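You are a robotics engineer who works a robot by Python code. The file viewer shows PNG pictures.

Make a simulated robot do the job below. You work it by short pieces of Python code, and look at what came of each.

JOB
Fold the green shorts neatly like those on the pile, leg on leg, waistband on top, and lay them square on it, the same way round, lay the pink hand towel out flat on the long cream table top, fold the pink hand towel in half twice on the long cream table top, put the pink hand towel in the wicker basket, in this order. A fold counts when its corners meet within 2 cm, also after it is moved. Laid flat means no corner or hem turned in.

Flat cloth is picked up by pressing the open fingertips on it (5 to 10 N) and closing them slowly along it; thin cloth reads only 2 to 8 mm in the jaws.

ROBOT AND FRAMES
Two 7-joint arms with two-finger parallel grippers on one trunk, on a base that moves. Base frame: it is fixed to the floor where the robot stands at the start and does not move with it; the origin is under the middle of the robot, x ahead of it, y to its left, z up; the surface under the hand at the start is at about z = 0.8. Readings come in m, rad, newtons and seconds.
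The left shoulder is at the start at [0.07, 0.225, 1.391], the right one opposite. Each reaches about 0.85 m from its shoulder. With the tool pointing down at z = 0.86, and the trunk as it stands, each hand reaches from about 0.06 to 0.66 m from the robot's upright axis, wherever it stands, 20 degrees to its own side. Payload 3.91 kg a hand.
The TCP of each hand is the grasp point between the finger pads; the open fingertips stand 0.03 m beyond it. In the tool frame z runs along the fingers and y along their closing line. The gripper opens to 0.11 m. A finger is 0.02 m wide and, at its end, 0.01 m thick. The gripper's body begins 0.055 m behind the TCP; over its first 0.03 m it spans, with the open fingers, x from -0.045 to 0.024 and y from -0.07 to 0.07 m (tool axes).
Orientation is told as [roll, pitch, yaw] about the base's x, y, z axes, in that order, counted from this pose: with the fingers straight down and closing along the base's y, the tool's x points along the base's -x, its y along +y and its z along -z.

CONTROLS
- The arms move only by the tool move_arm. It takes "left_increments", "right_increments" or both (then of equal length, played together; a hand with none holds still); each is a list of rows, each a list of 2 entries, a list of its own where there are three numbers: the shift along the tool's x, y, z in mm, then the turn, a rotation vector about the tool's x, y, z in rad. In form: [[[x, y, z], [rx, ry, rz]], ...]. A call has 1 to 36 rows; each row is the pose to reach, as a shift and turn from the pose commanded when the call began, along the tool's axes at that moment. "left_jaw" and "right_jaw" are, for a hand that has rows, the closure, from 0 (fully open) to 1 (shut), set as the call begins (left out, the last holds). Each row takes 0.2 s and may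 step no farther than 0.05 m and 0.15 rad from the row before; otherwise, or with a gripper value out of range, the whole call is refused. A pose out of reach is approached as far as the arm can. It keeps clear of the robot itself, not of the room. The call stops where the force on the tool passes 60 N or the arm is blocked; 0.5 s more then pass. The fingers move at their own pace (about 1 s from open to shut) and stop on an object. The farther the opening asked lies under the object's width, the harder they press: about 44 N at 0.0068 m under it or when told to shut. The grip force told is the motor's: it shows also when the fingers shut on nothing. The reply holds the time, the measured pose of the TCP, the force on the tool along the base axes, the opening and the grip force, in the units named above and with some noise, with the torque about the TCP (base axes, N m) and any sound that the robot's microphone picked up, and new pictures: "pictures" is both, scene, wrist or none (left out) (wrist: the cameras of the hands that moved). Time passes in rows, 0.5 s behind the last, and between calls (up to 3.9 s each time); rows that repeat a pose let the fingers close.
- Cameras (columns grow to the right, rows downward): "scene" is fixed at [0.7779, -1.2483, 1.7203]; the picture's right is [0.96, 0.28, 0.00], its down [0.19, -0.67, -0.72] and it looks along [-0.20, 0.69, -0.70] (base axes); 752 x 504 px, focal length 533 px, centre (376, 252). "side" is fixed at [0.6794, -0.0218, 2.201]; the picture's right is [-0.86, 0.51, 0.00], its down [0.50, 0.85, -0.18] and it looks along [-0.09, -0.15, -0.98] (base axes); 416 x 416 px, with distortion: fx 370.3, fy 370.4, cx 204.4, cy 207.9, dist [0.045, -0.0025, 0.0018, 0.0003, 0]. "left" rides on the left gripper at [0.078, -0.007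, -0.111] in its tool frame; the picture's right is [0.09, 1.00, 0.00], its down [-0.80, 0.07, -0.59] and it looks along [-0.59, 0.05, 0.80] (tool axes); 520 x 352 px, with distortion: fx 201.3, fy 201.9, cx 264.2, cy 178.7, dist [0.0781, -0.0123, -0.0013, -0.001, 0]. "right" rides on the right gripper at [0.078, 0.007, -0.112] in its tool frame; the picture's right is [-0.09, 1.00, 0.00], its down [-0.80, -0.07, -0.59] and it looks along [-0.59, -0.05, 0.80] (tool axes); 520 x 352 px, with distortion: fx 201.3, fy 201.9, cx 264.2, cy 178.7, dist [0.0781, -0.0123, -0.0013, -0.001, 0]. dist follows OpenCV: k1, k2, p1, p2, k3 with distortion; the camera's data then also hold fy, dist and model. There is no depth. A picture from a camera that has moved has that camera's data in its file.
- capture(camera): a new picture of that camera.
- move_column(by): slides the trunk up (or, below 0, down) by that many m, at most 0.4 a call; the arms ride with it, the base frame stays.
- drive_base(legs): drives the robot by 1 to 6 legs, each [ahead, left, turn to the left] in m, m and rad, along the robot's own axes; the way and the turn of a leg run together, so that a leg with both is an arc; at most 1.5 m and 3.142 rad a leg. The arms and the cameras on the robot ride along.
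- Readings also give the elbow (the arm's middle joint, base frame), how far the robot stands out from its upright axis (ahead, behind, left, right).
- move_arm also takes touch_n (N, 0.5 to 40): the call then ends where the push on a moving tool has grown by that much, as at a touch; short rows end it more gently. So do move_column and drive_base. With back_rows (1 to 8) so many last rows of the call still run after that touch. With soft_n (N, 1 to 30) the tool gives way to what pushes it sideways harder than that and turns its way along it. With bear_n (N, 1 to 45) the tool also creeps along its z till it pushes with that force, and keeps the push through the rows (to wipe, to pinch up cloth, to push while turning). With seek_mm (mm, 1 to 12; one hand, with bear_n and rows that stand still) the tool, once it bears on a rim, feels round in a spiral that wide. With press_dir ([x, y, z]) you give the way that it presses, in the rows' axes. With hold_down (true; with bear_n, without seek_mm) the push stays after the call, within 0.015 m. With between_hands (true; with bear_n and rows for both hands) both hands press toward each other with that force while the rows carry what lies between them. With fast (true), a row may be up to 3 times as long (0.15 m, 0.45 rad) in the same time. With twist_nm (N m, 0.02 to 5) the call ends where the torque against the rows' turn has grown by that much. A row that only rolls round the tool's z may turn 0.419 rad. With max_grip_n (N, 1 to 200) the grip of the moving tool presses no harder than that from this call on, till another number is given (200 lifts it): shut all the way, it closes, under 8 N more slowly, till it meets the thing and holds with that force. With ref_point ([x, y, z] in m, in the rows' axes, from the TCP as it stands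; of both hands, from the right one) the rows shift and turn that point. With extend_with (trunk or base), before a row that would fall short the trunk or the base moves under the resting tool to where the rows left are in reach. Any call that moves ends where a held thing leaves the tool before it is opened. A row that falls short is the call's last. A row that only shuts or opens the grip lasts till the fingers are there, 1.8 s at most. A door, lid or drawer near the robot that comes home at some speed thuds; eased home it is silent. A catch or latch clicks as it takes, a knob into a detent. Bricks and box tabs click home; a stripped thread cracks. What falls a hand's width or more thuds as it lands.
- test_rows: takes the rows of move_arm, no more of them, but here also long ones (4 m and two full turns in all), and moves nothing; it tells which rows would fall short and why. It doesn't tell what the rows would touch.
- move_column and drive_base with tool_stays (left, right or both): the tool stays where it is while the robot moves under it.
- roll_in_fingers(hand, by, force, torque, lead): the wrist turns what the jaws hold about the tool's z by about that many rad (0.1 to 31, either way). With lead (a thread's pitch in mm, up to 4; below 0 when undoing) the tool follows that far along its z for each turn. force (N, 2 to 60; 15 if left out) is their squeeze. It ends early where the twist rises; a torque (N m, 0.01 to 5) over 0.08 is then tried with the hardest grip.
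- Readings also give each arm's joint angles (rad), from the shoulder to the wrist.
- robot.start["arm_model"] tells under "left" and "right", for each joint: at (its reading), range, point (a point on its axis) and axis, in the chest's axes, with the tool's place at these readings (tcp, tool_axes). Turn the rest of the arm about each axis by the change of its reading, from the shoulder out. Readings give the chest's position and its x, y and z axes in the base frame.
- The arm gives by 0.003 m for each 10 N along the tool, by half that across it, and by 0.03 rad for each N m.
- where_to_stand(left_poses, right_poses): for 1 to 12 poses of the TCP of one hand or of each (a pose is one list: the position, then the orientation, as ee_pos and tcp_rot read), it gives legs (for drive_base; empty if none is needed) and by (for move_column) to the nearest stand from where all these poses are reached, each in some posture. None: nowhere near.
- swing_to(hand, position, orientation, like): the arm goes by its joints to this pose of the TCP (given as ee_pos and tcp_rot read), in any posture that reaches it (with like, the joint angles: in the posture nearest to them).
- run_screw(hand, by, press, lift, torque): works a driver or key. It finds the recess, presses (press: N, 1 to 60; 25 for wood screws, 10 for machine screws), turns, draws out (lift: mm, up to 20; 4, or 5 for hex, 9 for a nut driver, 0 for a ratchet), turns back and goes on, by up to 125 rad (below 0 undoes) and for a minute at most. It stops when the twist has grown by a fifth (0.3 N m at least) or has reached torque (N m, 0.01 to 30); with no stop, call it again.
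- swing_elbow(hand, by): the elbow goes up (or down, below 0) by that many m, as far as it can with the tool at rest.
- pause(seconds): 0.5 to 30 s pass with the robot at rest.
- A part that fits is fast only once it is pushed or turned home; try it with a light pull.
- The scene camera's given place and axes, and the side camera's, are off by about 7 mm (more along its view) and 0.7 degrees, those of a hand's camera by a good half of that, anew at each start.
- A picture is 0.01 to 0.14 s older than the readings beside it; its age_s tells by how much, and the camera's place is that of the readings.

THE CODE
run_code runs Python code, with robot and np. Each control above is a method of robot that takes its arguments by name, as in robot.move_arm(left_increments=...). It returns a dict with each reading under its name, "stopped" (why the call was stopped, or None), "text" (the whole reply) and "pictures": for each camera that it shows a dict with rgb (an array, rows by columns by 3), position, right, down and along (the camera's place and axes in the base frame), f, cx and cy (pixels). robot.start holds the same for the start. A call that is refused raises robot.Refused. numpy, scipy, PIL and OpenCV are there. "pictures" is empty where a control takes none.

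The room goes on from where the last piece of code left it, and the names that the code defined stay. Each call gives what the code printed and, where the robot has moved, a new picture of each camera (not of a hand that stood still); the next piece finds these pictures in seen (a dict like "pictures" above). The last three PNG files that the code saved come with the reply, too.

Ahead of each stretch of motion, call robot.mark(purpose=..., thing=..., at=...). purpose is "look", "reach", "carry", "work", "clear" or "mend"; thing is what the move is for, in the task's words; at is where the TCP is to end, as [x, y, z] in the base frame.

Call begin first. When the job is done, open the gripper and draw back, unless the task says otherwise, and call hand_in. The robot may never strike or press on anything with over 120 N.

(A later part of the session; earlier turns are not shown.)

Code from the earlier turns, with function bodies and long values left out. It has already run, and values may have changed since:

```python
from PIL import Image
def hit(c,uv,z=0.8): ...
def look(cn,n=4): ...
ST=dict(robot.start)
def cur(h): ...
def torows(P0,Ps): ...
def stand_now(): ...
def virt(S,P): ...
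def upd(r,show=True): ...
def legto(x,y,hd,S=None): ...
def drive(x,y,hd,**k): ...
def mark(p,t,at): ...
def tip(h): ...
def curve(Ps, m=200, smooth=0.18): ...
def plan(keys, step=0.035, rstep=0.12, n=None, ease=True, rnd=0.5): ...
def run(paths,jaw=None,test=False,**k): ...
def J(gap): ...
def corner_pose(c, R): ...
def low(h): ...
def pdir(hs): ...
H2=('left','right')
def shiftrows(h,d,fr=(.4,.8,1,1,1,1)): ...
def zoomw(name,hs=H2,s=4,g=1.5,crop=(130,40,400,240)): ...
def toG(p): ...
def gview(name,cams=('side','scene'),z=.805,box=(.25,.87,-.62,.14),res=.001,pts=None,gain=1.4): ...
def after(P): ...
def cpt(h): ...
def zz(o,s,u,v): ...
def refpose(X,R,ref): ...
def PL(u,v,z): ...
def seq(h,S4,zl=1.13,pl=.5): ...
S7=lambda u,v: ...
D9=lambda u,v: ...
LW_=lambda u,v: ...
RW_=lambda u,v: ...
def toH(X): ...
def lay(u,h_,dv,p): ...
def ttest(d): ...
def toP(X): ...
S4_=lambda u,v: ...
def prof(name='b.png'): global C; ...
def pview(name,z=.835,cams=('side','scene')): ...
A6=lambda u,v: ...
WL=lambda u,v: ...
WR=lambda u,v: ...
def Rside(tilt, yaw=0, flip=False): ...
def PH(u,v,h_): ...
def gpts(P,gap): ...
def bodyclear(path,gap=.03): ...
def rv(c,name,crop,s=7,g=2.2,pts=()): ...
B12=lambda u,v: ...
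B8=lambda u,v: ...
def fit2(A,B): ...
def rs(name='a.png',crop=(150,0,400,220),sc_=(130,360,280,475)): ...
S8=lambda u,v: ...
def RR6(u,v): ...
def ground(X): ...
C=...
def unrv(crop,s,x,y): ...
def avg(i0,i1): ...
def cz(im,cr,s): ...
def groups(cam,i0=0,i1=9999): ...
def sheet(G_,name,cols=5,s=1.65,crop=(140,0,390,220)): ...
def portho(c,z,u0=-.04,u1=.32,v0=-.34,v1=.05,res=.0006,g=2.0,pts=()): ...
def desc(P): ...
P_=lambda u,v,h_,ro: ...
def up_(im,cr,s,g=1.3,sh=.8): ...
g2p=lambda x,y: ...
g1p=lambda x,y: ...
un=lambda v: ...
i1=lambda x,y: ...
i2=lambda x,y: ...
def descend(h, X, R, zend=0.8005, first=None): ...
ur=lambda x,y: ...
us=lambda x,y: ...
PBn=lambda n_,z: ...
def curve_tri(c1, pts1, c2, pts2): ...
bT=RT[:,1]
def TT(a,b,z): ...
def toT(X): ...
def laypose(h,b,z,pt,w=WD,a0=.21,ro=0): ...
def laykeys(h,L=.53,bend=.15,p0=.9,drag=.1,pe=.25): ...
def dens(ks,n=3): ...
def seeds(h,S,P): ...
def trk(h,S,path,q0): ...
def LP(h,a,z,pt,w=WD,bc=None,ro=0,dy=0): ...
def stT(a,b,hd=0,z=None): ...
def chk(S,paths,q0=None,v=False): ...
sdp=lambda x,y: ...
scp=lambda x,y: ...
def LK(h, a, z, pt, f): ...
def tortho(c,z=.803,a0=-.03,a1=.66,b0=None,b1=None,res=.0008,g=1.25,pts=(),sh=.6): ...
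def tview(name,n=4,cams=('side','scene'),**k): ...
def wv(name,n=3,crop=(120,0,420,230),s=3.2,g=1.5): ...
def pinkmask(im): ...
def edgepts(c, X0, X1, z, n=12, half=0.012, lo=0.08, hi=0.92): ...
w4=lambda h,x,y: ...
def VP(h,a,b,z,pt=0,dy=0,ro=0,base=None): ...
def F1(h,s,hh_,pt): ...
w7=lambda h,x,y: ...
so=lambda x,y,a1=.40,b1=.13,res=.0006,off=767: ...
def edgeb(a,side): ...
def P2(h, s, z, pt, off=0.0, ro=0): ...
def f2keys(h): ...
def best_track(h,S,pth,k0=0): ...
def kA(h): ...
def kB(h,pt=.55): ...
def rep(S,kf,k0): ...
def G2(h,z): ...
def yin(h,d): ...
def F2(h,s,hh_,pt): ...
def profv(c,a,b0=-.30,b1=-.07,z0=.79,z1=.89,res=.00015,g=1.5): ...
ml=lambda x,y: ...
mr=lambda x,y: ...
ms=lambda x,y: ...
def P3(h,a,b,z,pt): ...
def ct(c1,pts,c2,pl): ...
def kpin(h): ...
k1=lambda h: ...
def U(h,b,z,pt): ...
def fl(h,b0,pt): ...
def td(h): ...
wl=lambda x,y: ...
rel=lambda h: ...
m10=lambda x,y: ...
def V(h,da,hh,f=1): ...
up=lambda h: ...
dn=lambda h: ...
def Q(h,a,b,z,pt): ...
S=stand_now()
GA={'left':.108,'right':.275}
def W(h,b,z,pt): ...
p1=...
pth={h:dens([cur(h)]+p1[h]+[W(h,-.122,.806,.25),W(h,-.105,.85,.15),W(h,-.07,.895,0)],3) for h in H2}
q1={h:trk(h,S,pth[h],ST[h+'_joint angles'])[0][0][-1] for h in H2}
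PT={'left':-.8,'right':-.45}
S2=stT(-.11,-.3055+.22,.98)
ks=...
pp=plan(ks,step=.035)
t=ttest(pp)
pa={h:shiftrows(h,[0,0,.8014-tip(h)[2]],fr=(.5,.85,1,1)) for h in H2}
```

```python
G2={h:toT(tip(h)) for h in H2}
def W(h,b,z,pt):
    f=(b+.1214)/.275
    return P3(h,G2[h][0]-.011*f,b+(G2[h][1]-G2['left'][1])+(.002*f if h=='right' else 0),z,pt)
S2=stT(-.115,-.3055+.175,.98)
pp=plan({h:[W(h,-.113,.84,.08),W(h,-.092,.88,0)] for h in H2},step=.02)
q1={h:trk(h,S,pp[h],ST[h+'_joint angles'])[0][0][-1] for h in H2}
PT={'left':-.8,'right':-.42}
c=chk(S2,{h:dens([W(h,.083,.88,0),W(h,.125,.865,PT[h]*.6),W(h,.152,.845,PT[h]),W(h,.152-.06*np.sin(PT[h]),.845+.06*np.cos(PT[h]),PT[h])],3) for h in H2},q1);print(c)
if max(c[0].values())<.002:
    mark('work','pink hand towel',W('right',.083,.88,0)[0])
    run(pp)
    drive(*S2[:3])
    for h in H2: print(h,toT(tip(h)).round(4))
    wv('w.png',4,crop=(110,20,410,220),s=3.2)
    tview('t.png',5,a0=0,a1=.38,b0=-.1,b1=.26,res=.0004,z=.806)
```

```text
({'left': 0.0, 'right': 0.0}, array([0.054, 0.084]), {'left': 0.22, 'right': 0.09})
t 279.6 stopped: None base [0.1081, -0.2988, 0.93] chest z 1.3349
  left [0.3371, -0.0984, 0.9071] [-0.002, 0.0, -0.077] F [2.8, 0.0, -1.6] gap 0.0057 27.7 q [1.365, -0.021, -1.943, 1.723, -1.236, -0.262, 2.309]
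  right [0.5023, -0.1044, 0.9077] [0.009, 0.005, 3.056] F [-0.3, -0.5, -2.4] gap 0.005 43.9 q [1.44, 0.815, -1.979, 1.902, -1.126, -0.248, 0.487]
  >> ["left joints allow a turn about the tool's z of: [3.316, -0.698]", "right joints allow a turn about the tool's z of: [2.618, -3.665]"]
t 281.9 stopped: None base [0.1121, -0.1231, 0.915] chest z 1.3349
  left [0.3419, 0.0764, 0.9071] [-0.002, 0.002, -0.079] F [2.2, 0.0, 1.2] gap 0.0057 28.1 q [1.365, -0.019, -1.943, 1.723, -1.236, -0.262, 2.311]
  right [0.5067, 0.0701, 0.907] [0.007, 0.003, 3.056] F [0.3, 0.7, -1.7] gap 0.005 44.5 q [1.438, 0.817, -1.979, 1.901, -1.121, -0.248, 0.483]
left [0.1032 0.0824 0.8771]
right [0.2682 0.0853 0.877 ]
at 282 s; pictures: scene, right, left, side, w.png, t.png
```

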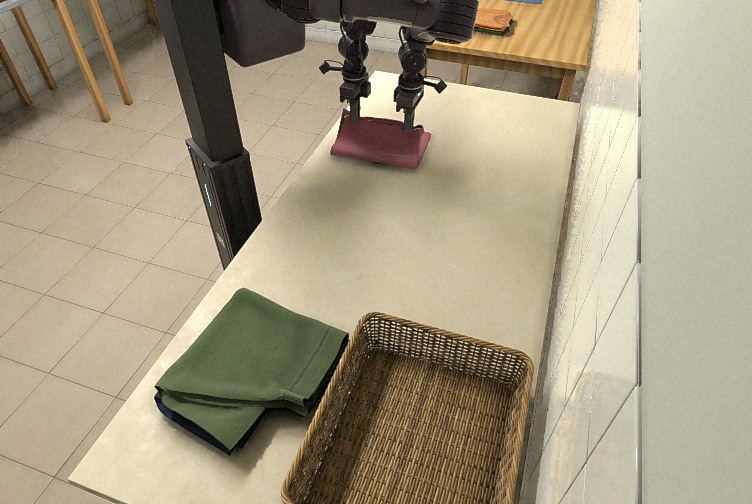

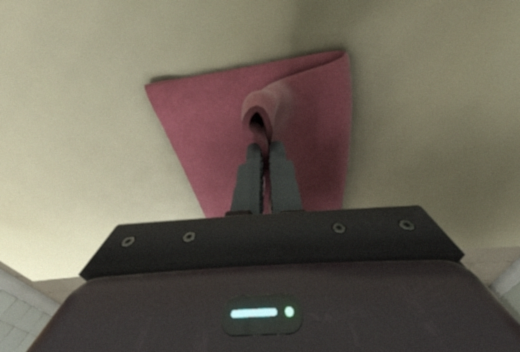

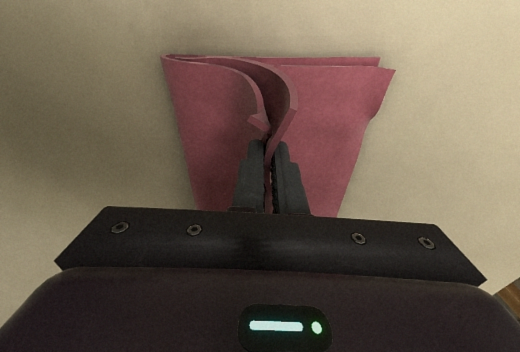

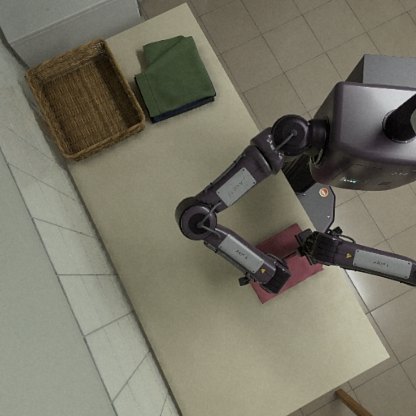

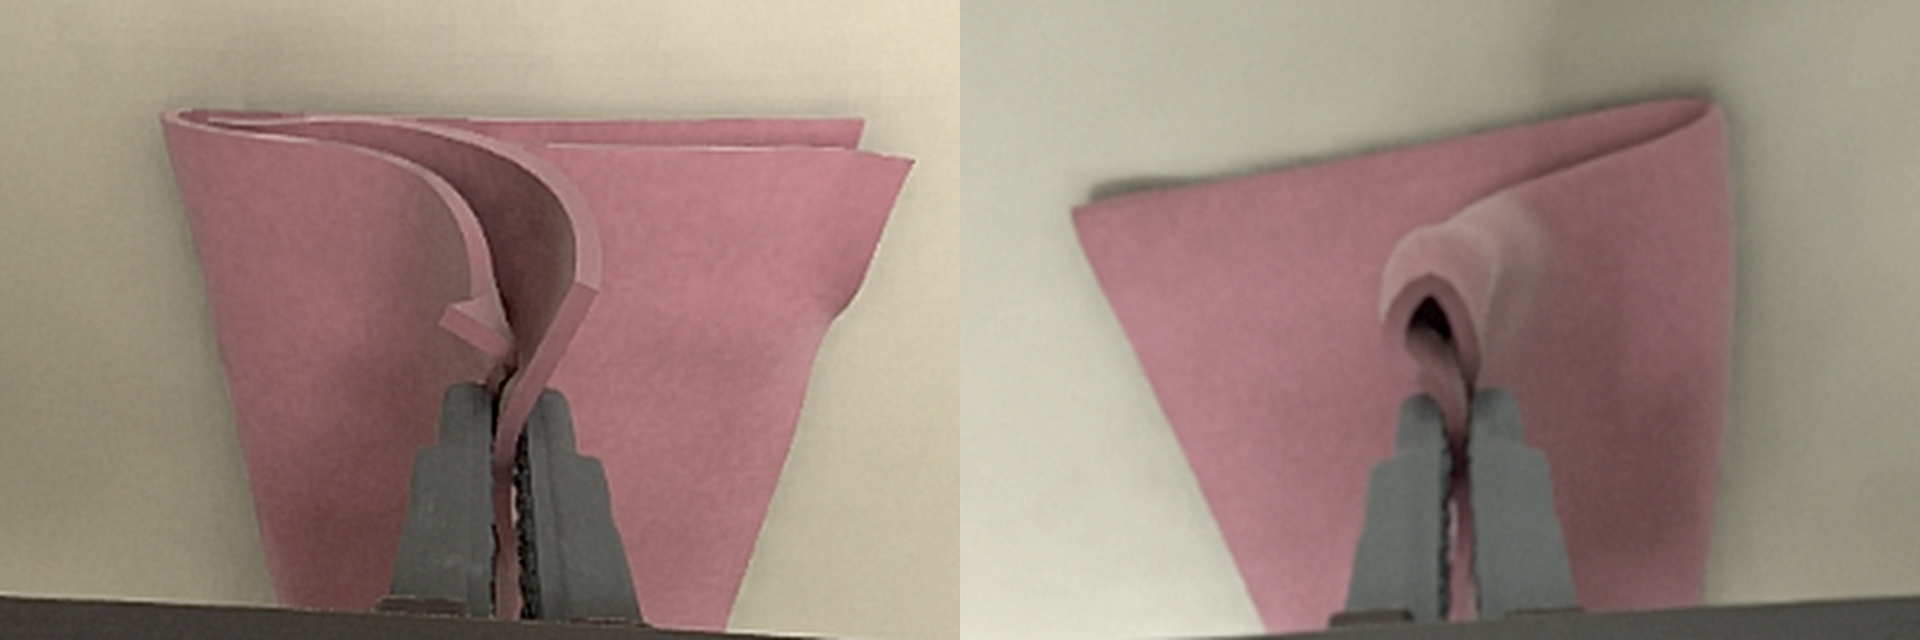

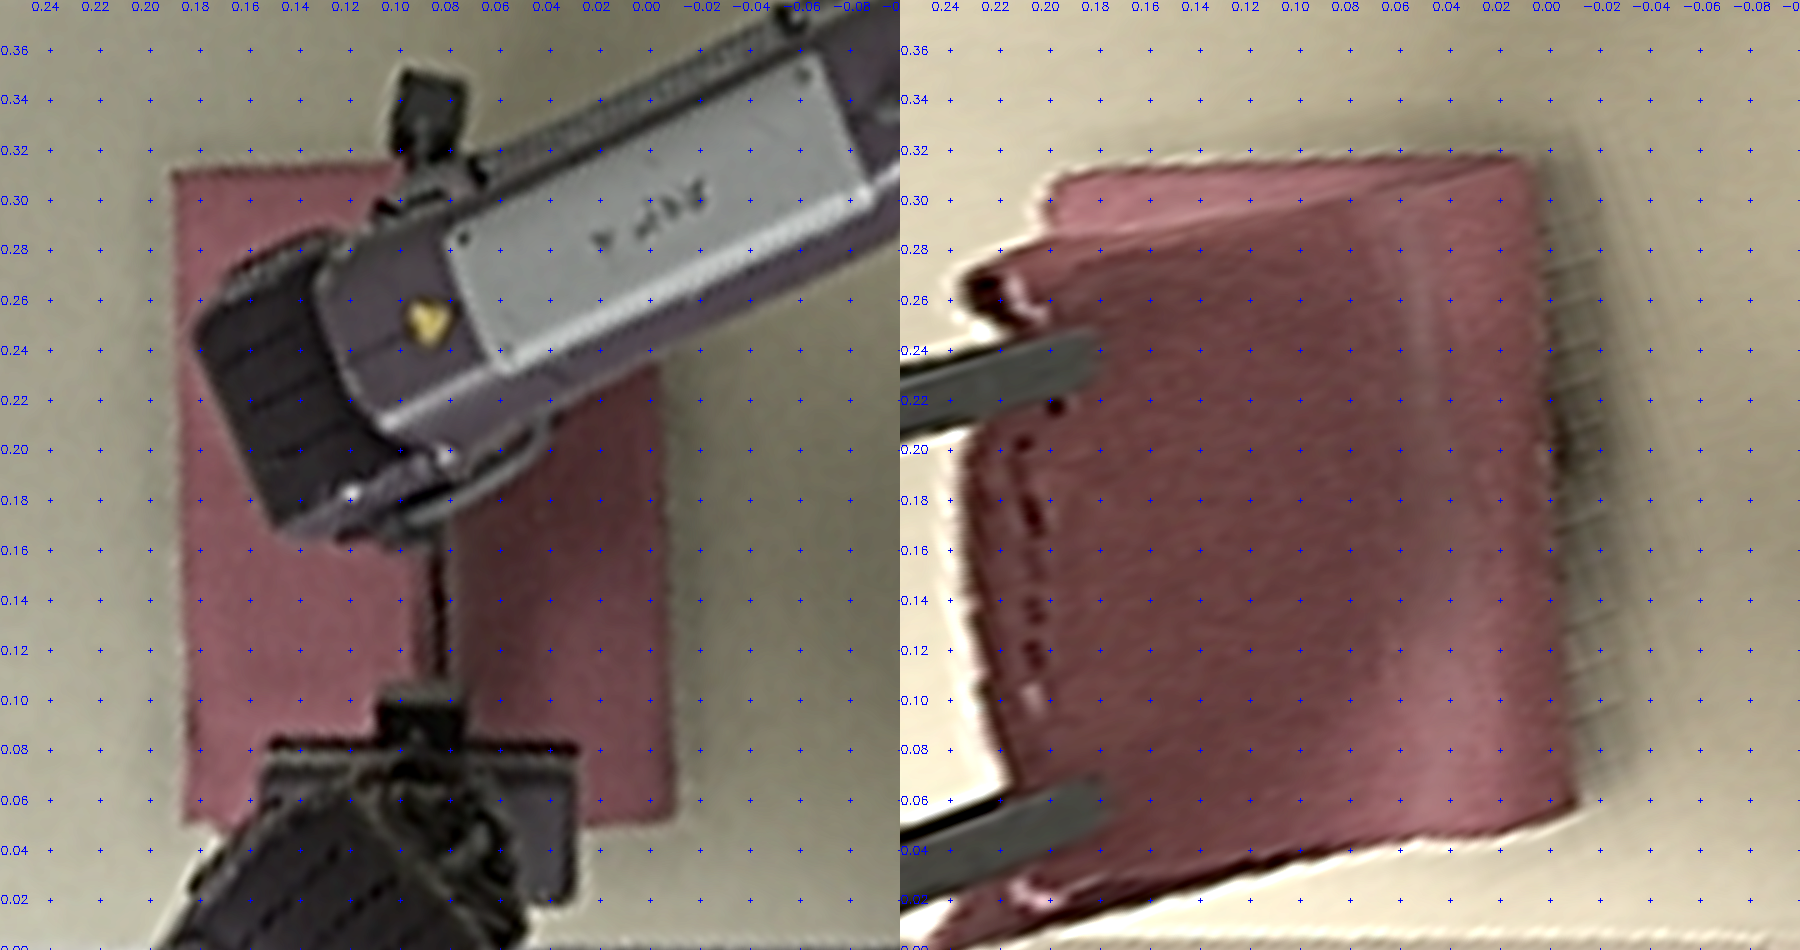

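```python
def W(h,b,z,pt): return P3(h,{'left':.1005,'right':.2655}[h],b+{'left':0,'right':.0075}[h],z,pt)
PT={'left':-.45,'right':-.42}
pp=plan({h:[W(h,.118,.864,PT[h]*.55),W(h,.143,.843,PT[h])] for h in H2},step=.015,rstep=.07)
t=ttest(pp);print(t,len(pp['left']))
if t.startswith('every'):
    mark('work','pink hand towel',pp['right'][-1][0])
    run(pp)
    for h in H2: print(h,toT(tip(h)).round(4))
    wv('w.png',4,crop=(70,20,400,220),s=2.9)
    tview('t.png',5,a0=0,a1=.38,b0=-.06,b1=.26,res=.0004,z=.812)
```

```text
every row is in reach 9
t 284.3 stopped: None base [0.1121, -0.1232, 0.915] chest z 1.3341
  left [0.3431, 0.15, 0.8702] [-0.45, -0.007, -0.075] F [3.6, 1.7, -1.5] gap 0.0055 27.6 q [1.276, 0.257, -1.92, 1.457, -1.021, 0.199, 1.768]
  right [0.5085, 0.1478, 0.8706] [0.414, 0.0, 3.054] F [0.0, 0.1, -0.9] gap 0.005 44.1 q [1.414, 0.159, -2.157, 1.077, -1.34, 0.293, 0.361]
  >> ["left joints allow a turn about the tool's z of: [5.236, -1.396]", "right joints allow a turn about the tool's z of: [2.618, -3.491]"]
left [0.1002 0.1429 0.8432]
right [0.2652 0.1511 0.8431]
at 284 s; pictures: scene, right, left, side, w.png, t.png
```

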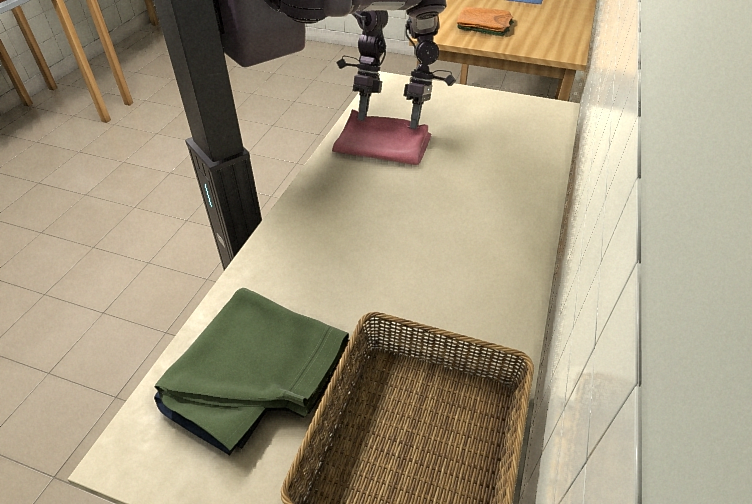

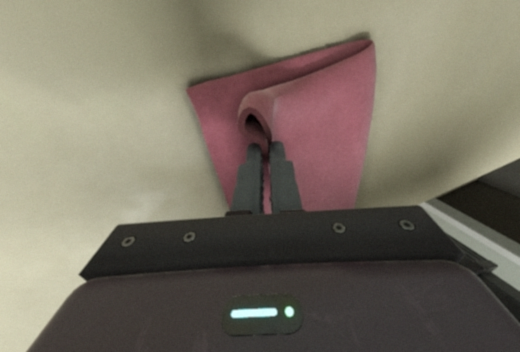

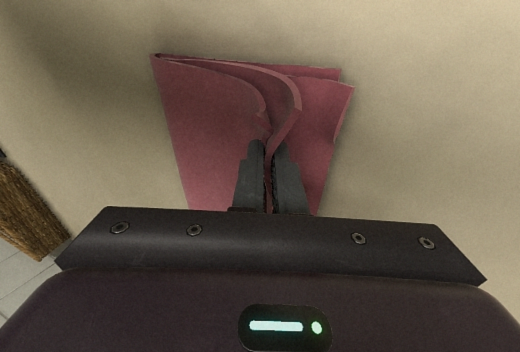

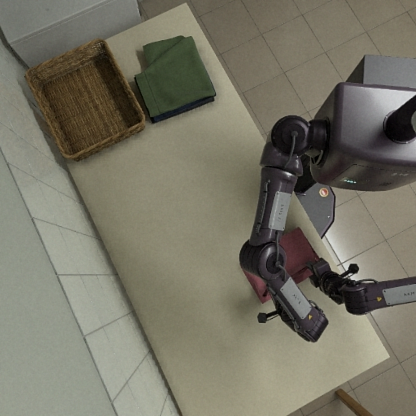

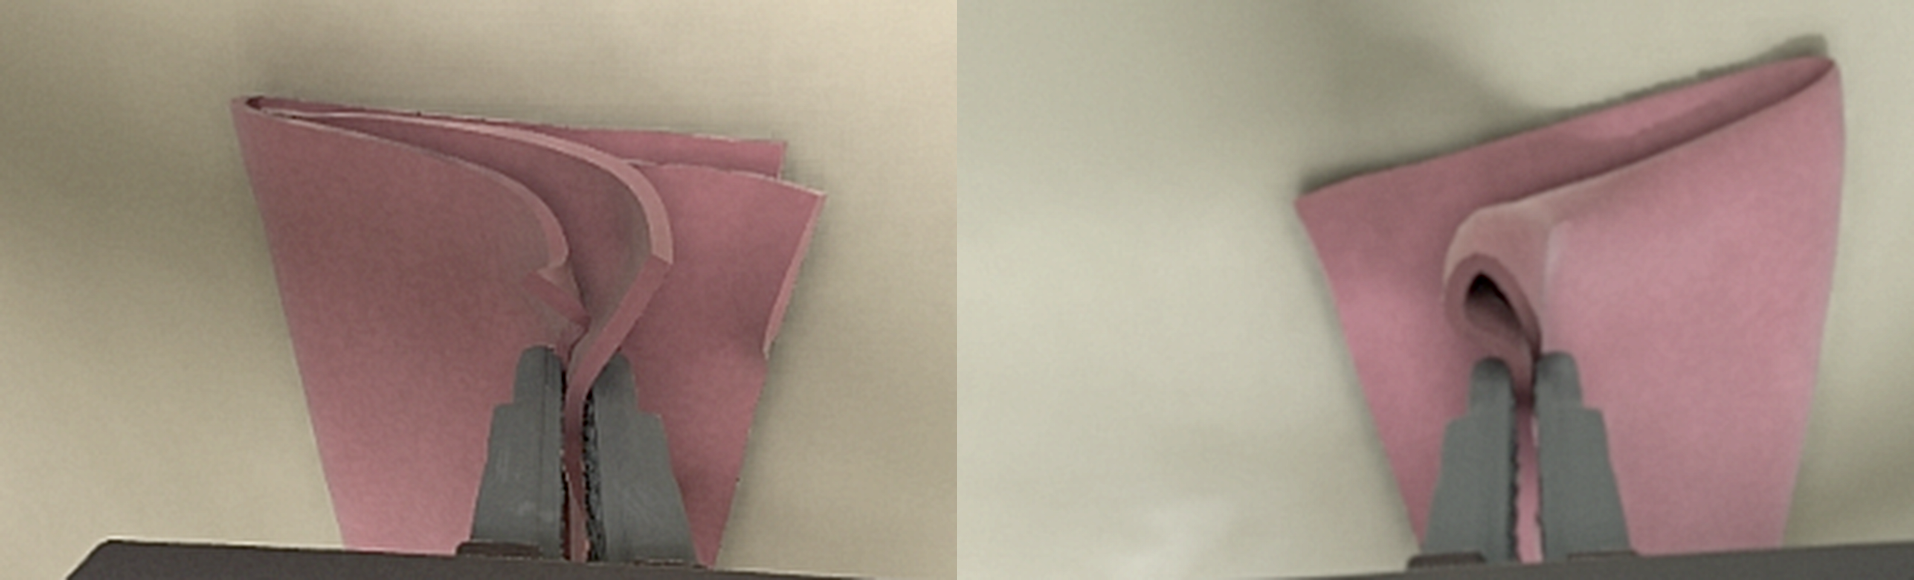

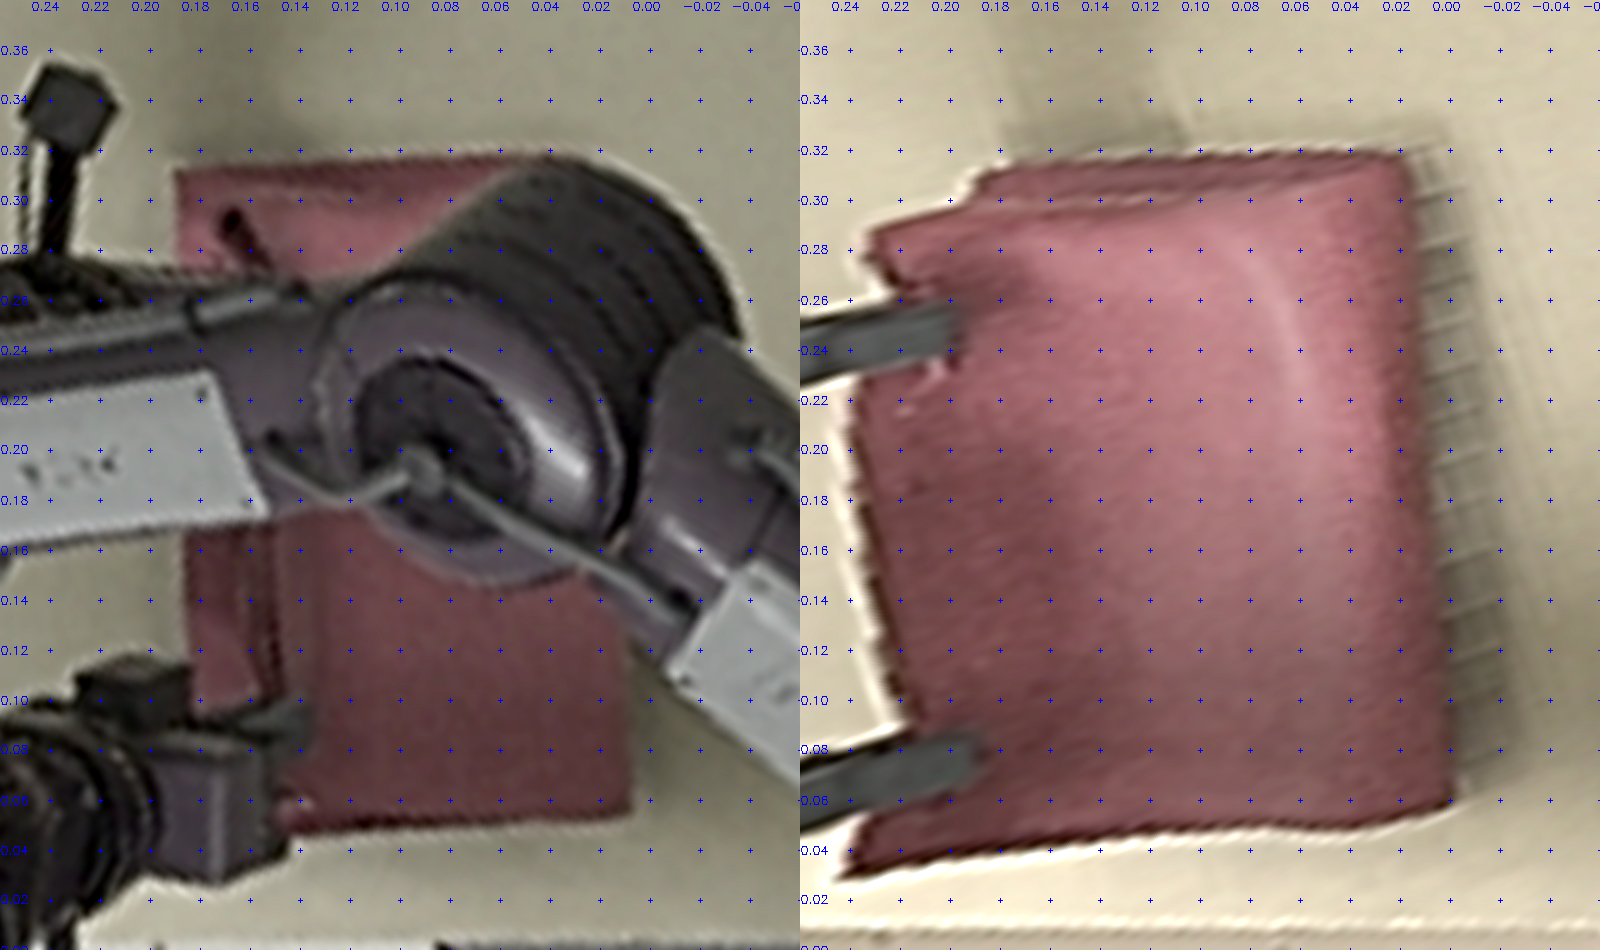

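```python
S0=C['side'];L0=C['left'];R0c=C['right']
pa={'left':[P3('left',.1005,.149,.846,-.45),P3('left',.1003,.155,.846,-.45),P3('left',.100,.158,.844,-.45)],
    'right':[P3('right',.2655,.155,.846,-.42),P3('right',.2653,.160,.846,-.42),P3('right',.265,.162,.844,-.42)]}
t=ttest(pa);print(t)
if t.startswith('every'):
    mark('work','pink hand towel',pa['right'][-1][0])
    run(pa)
    for h in H2: print(h,toT(tip(h)).round(4))
    wv('w.png',4,crop=(70,20,400,220),s=2.9)
    tview('t.png',5,a0=0,a1=.38,b0=-.06,b1=.26,res=.0004,z=.812)
```

```text
every row is in reach
t 286.1 stopped: None base [0.1121, -0.1232, 0.915] chest z 1.3341
  left [0.3448, 0.1642, 0.871] [-0.45, 0.002, -0.084] F [3.1, 1.3, -2.6] gap 0.0055 27.7 q [1.288, 0.251, -1.923, 1.415, -1.038, 0.234, 1.733]
  right [0.5087, 0.1579, 0.8714] [0.419, 0.002, 3.063] F [1.6, 1.0, -1.7] gap 0.005 44.7 q [1.408, 0.115, -2.168, 1.011, -1.354, 0.319, 0.33]
  >> ["left joints allow a turn about the tool's z of: [5.061, -1.396]", "right joints allow a turn about the tool's z of: [2.618, -3.491]"]
left [0.1008 0.1572 0.844 ]
right [0.2649 0.1611 0.844 ]
at 286 s; pictures: scene, right, left, side, w.png, t.png
```

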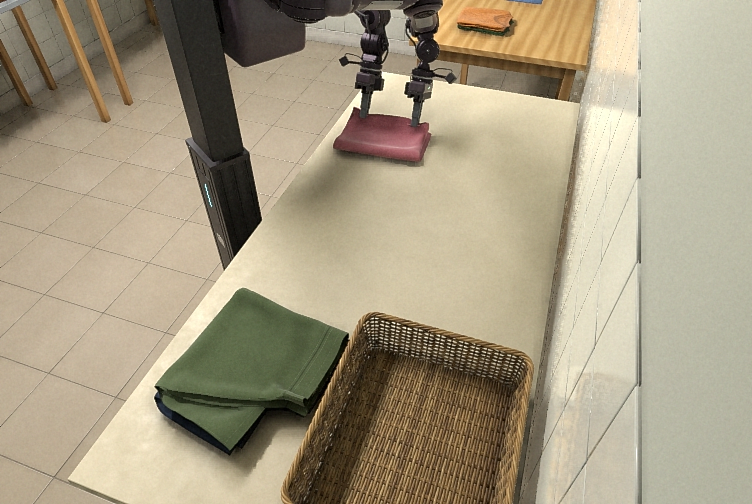

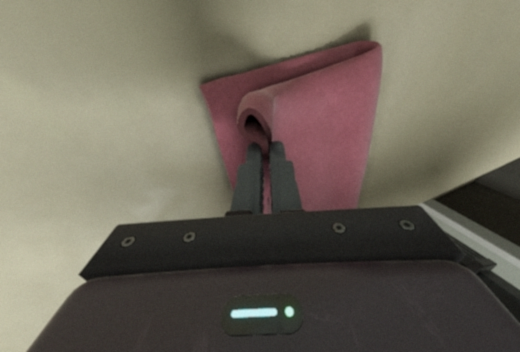

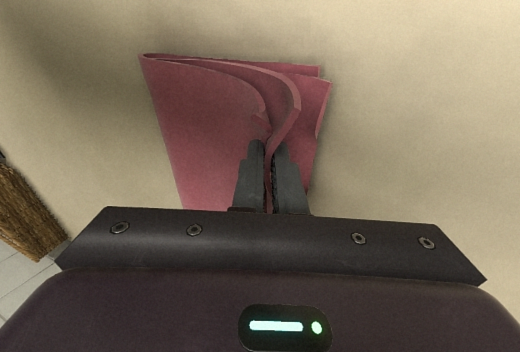

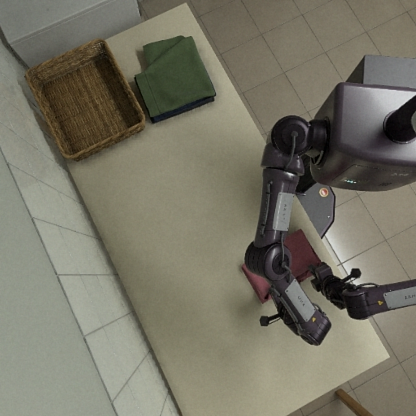

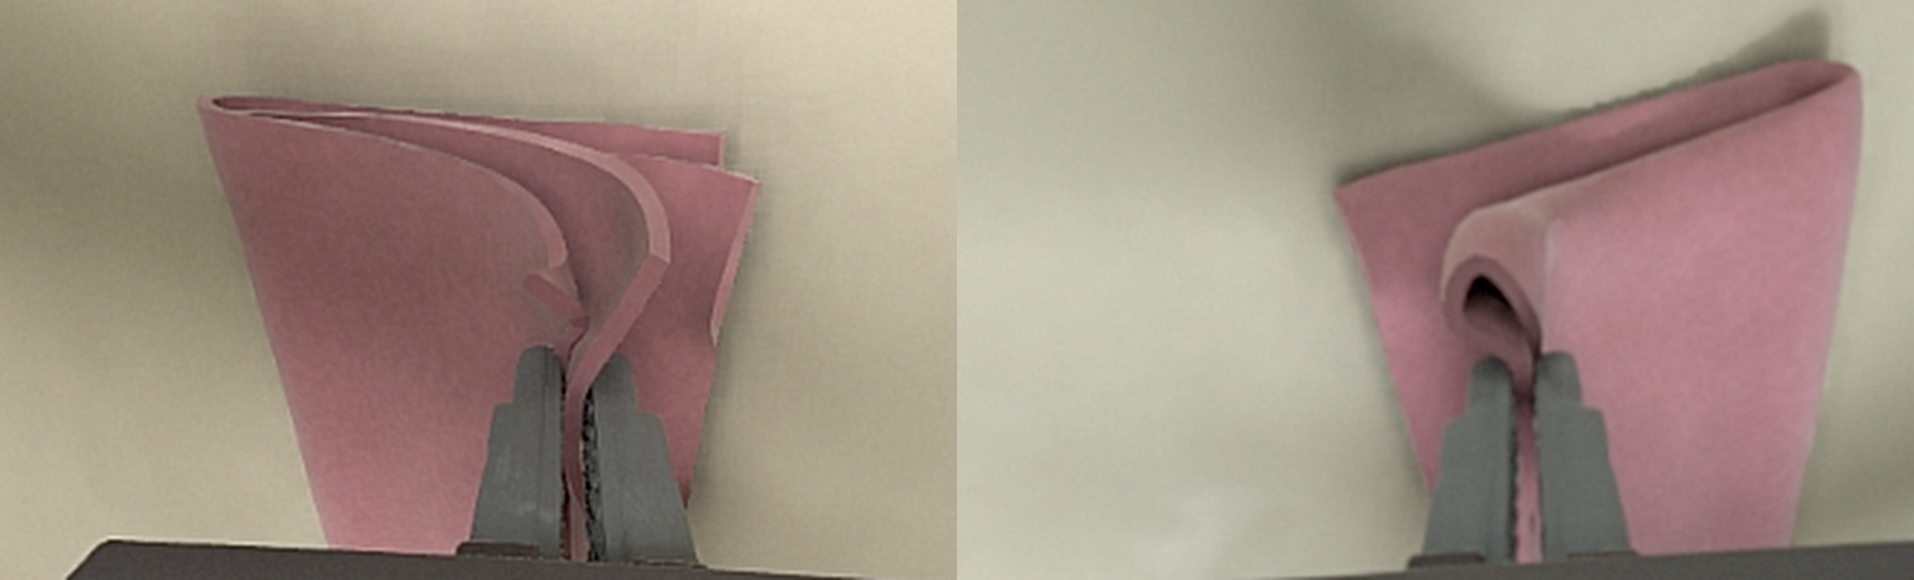

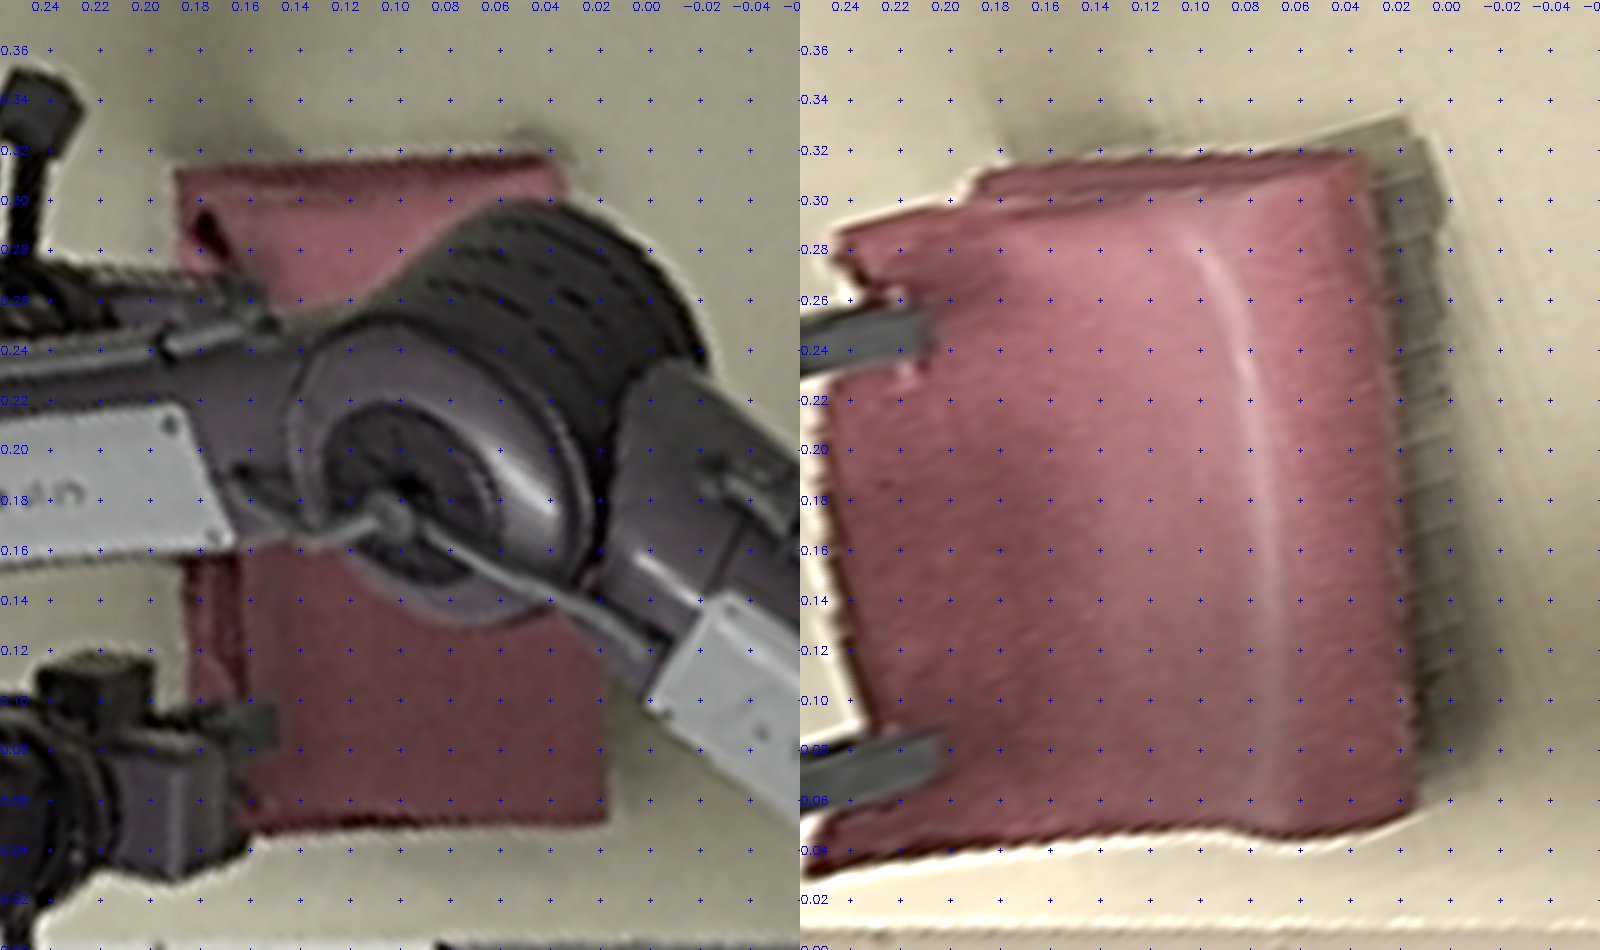

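```python
def rl(h):
    t=toT(tip(h));pt=PT[h]
    return [P3(h,t[0],t[1],t[2]-.002,pt),P3(h,t[0],t[1]+.003,t[2],pt),P3(h,t[0],t[1]+.012,t[2]+.016,pt*.9),P3(h,t[0],t[1]+.02,t[2]+.036,pt*.7),P3(h,t[0],t[1]+.02,t[2]+.053,pt*.5),P3(h,t[0],t[1]+.013,t[2]+.064,pt*.3),P3(h,t[0],t[1]+.005,t[2]+.068,pt*.15)]
pa={h:rl(h) for h in H2}
t=ttest(pa);print(t)
if t.startswith('every'):
    mark('clear','pink hand towel',pa['right'][-1][0])
    run(pa,jaw={h:J(.07) for h in H2})
    for h in H2: print(h,toT(tip(h)).round(4))
    wv('w.png',5,crop=(130,20,410,220),s=3.4)
    tview('t.png',5,a0=0,a1=.38,b0=-.06,b1=.26,res=.0004,z=.812)
```

```text
every row is in reach
t 288.0 stopped: None base [0.1121, -0.1232, 0.915] chest z 1.3351
  left [0.3453, 0.1577, 0.9424] [-0.07, 0.003, -0.084] F [2.1, 1.5, -0.1] gap 0.0703 0.1 q [1.475, 0.197, -1.895, 1.738, -1.213, -0.091, 2.096]
  right [0.5095, 0.1518, 0.9421] [0.068, -0.004, 3.058] F [1.3, 0.2, -2.1] gap 0.0699 0.0 q [1.58, 0.532, -2.011, 1.642, -1.192, 0.012, 0.536]
  >> ["left joints allow a turn about the tool's z of: [5.411, -0.873]", "right joints allow a turn about the tool's z of: [2.618, -3.665]"]
left [0.1019 0.1617 0.9125]
right [0.2661 0.1652 0.9122]
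at 288 s; pictures: scene, right, left, side, w.png, t.png
```

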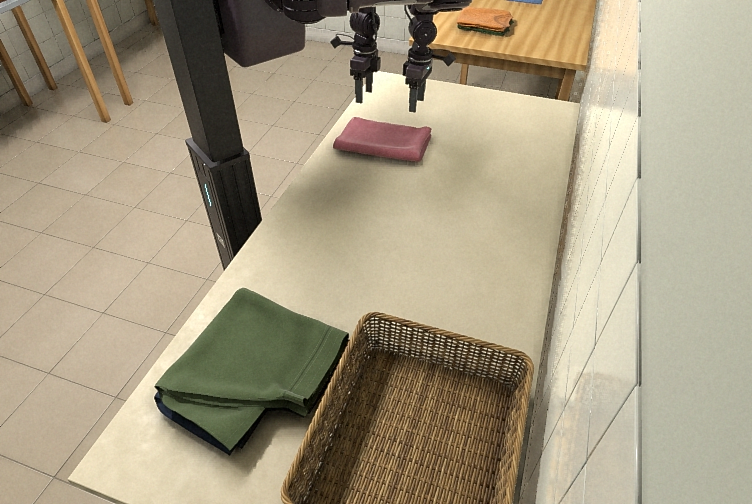

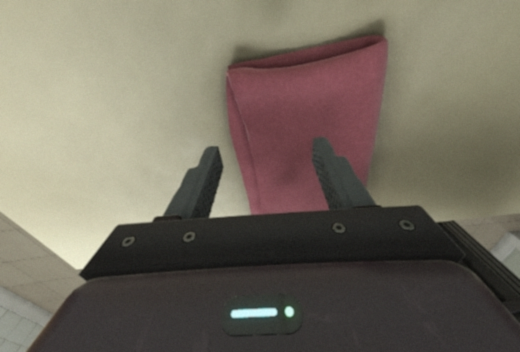

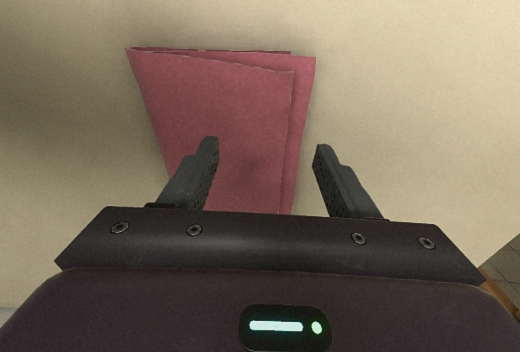

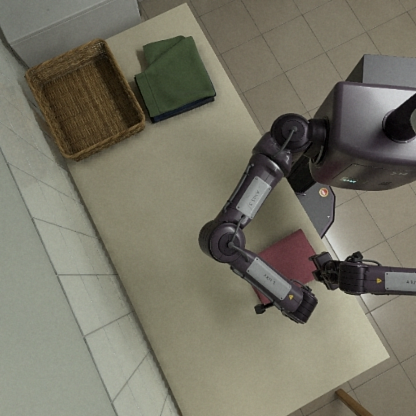

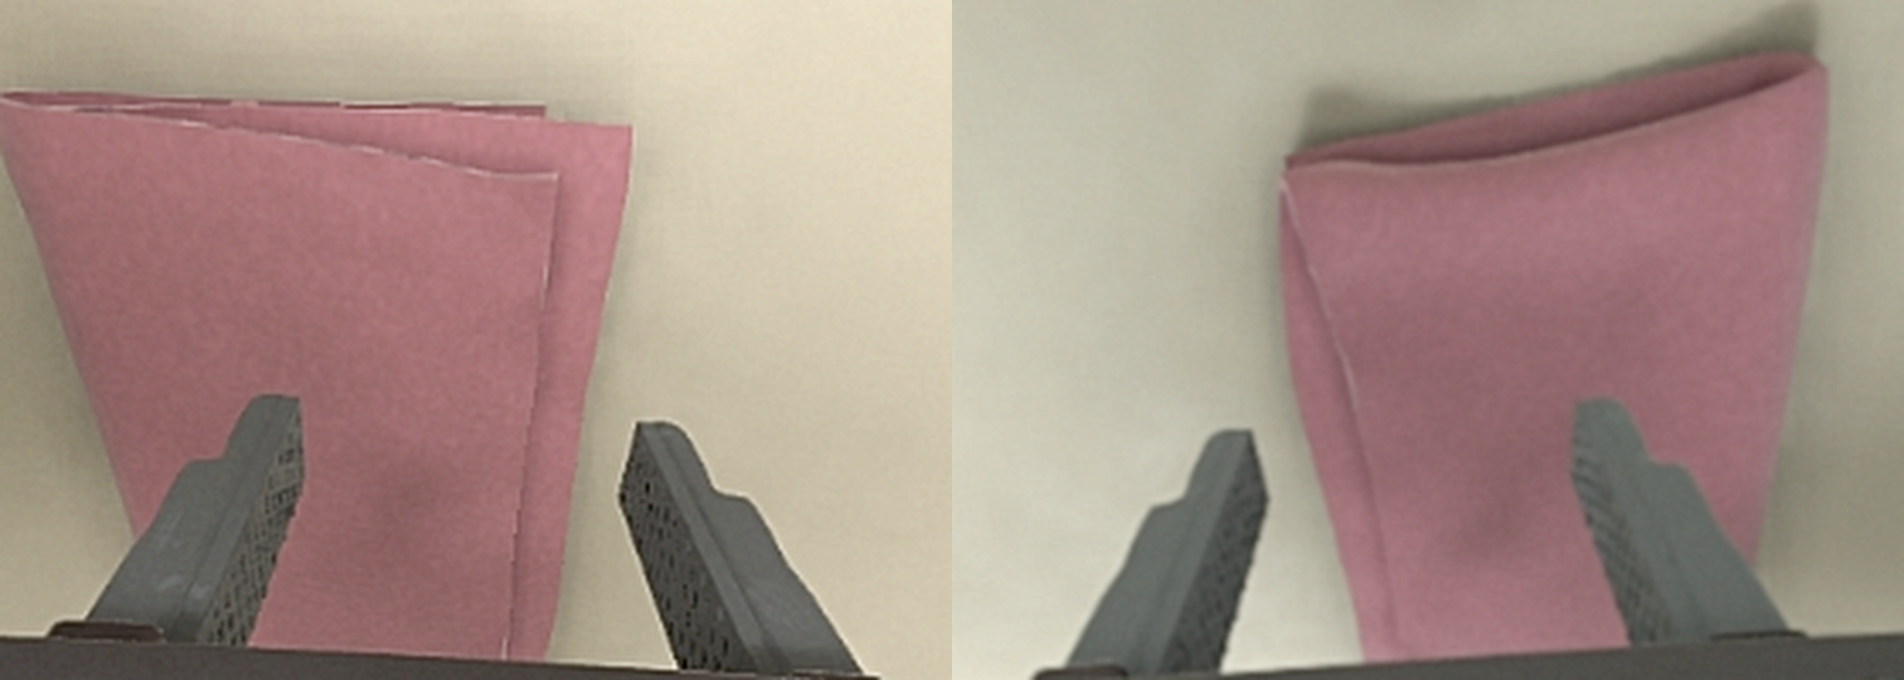

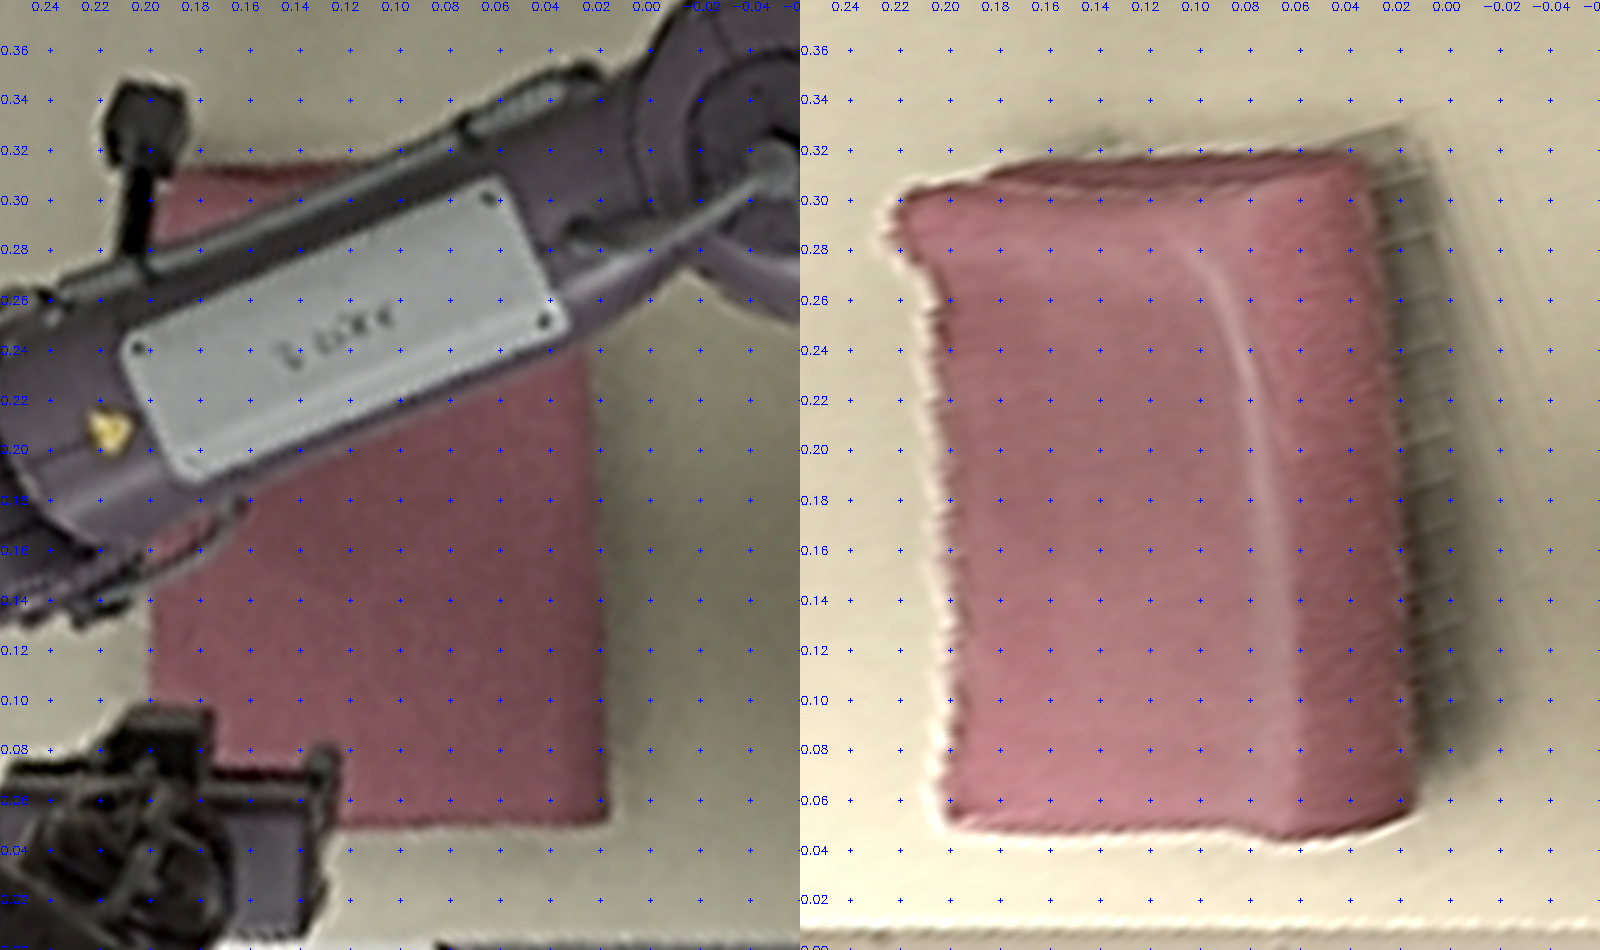

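```python
C['left']=look('left',10);C['right']=look('right',10);C['scene']=look('scene',10);C['side']=look('side',8)
for n,p in(('C',(545,105)),('A',(632,127)),('D',(558,175))):
    print(n,[toT(hit(C['left'],w7('left',*p),z)).round(4).tolist() for z in(.805,.815,.825)])
Image.fromarray(np.hstack([up_(C['left']['rgb'],(250,35,340,110),11,1.3,.8),up_(C['right']['rgb'],(215,150,305,225),11,1.5,.8)])).save('w.png')
Image.fromarray(np.hstack([up_(C['scene']['rgb'],(325,108,385,165),15,1.1,.8),up_(C['side']['rgb'],(285,235,342,292),15,1.3,.8)])).save('s.png')
```

```text
C [[0.046, 0.1749, 0.805], [0.0453, 0.1745, 0.815], [0.0447, 0.174, 0.825]]
A [[0.05, 0.2009, 0.805], [0.0491, 0.1994, 0.815], [0.0483, 0.1979, 0.825]]
D [[0.0631, 0.1813, 0.805], [0.0617, 0.1806, 0.815], [0.0603, 0.1799, 0.825]]
at 288 s; pictures: w.png, s.png
```

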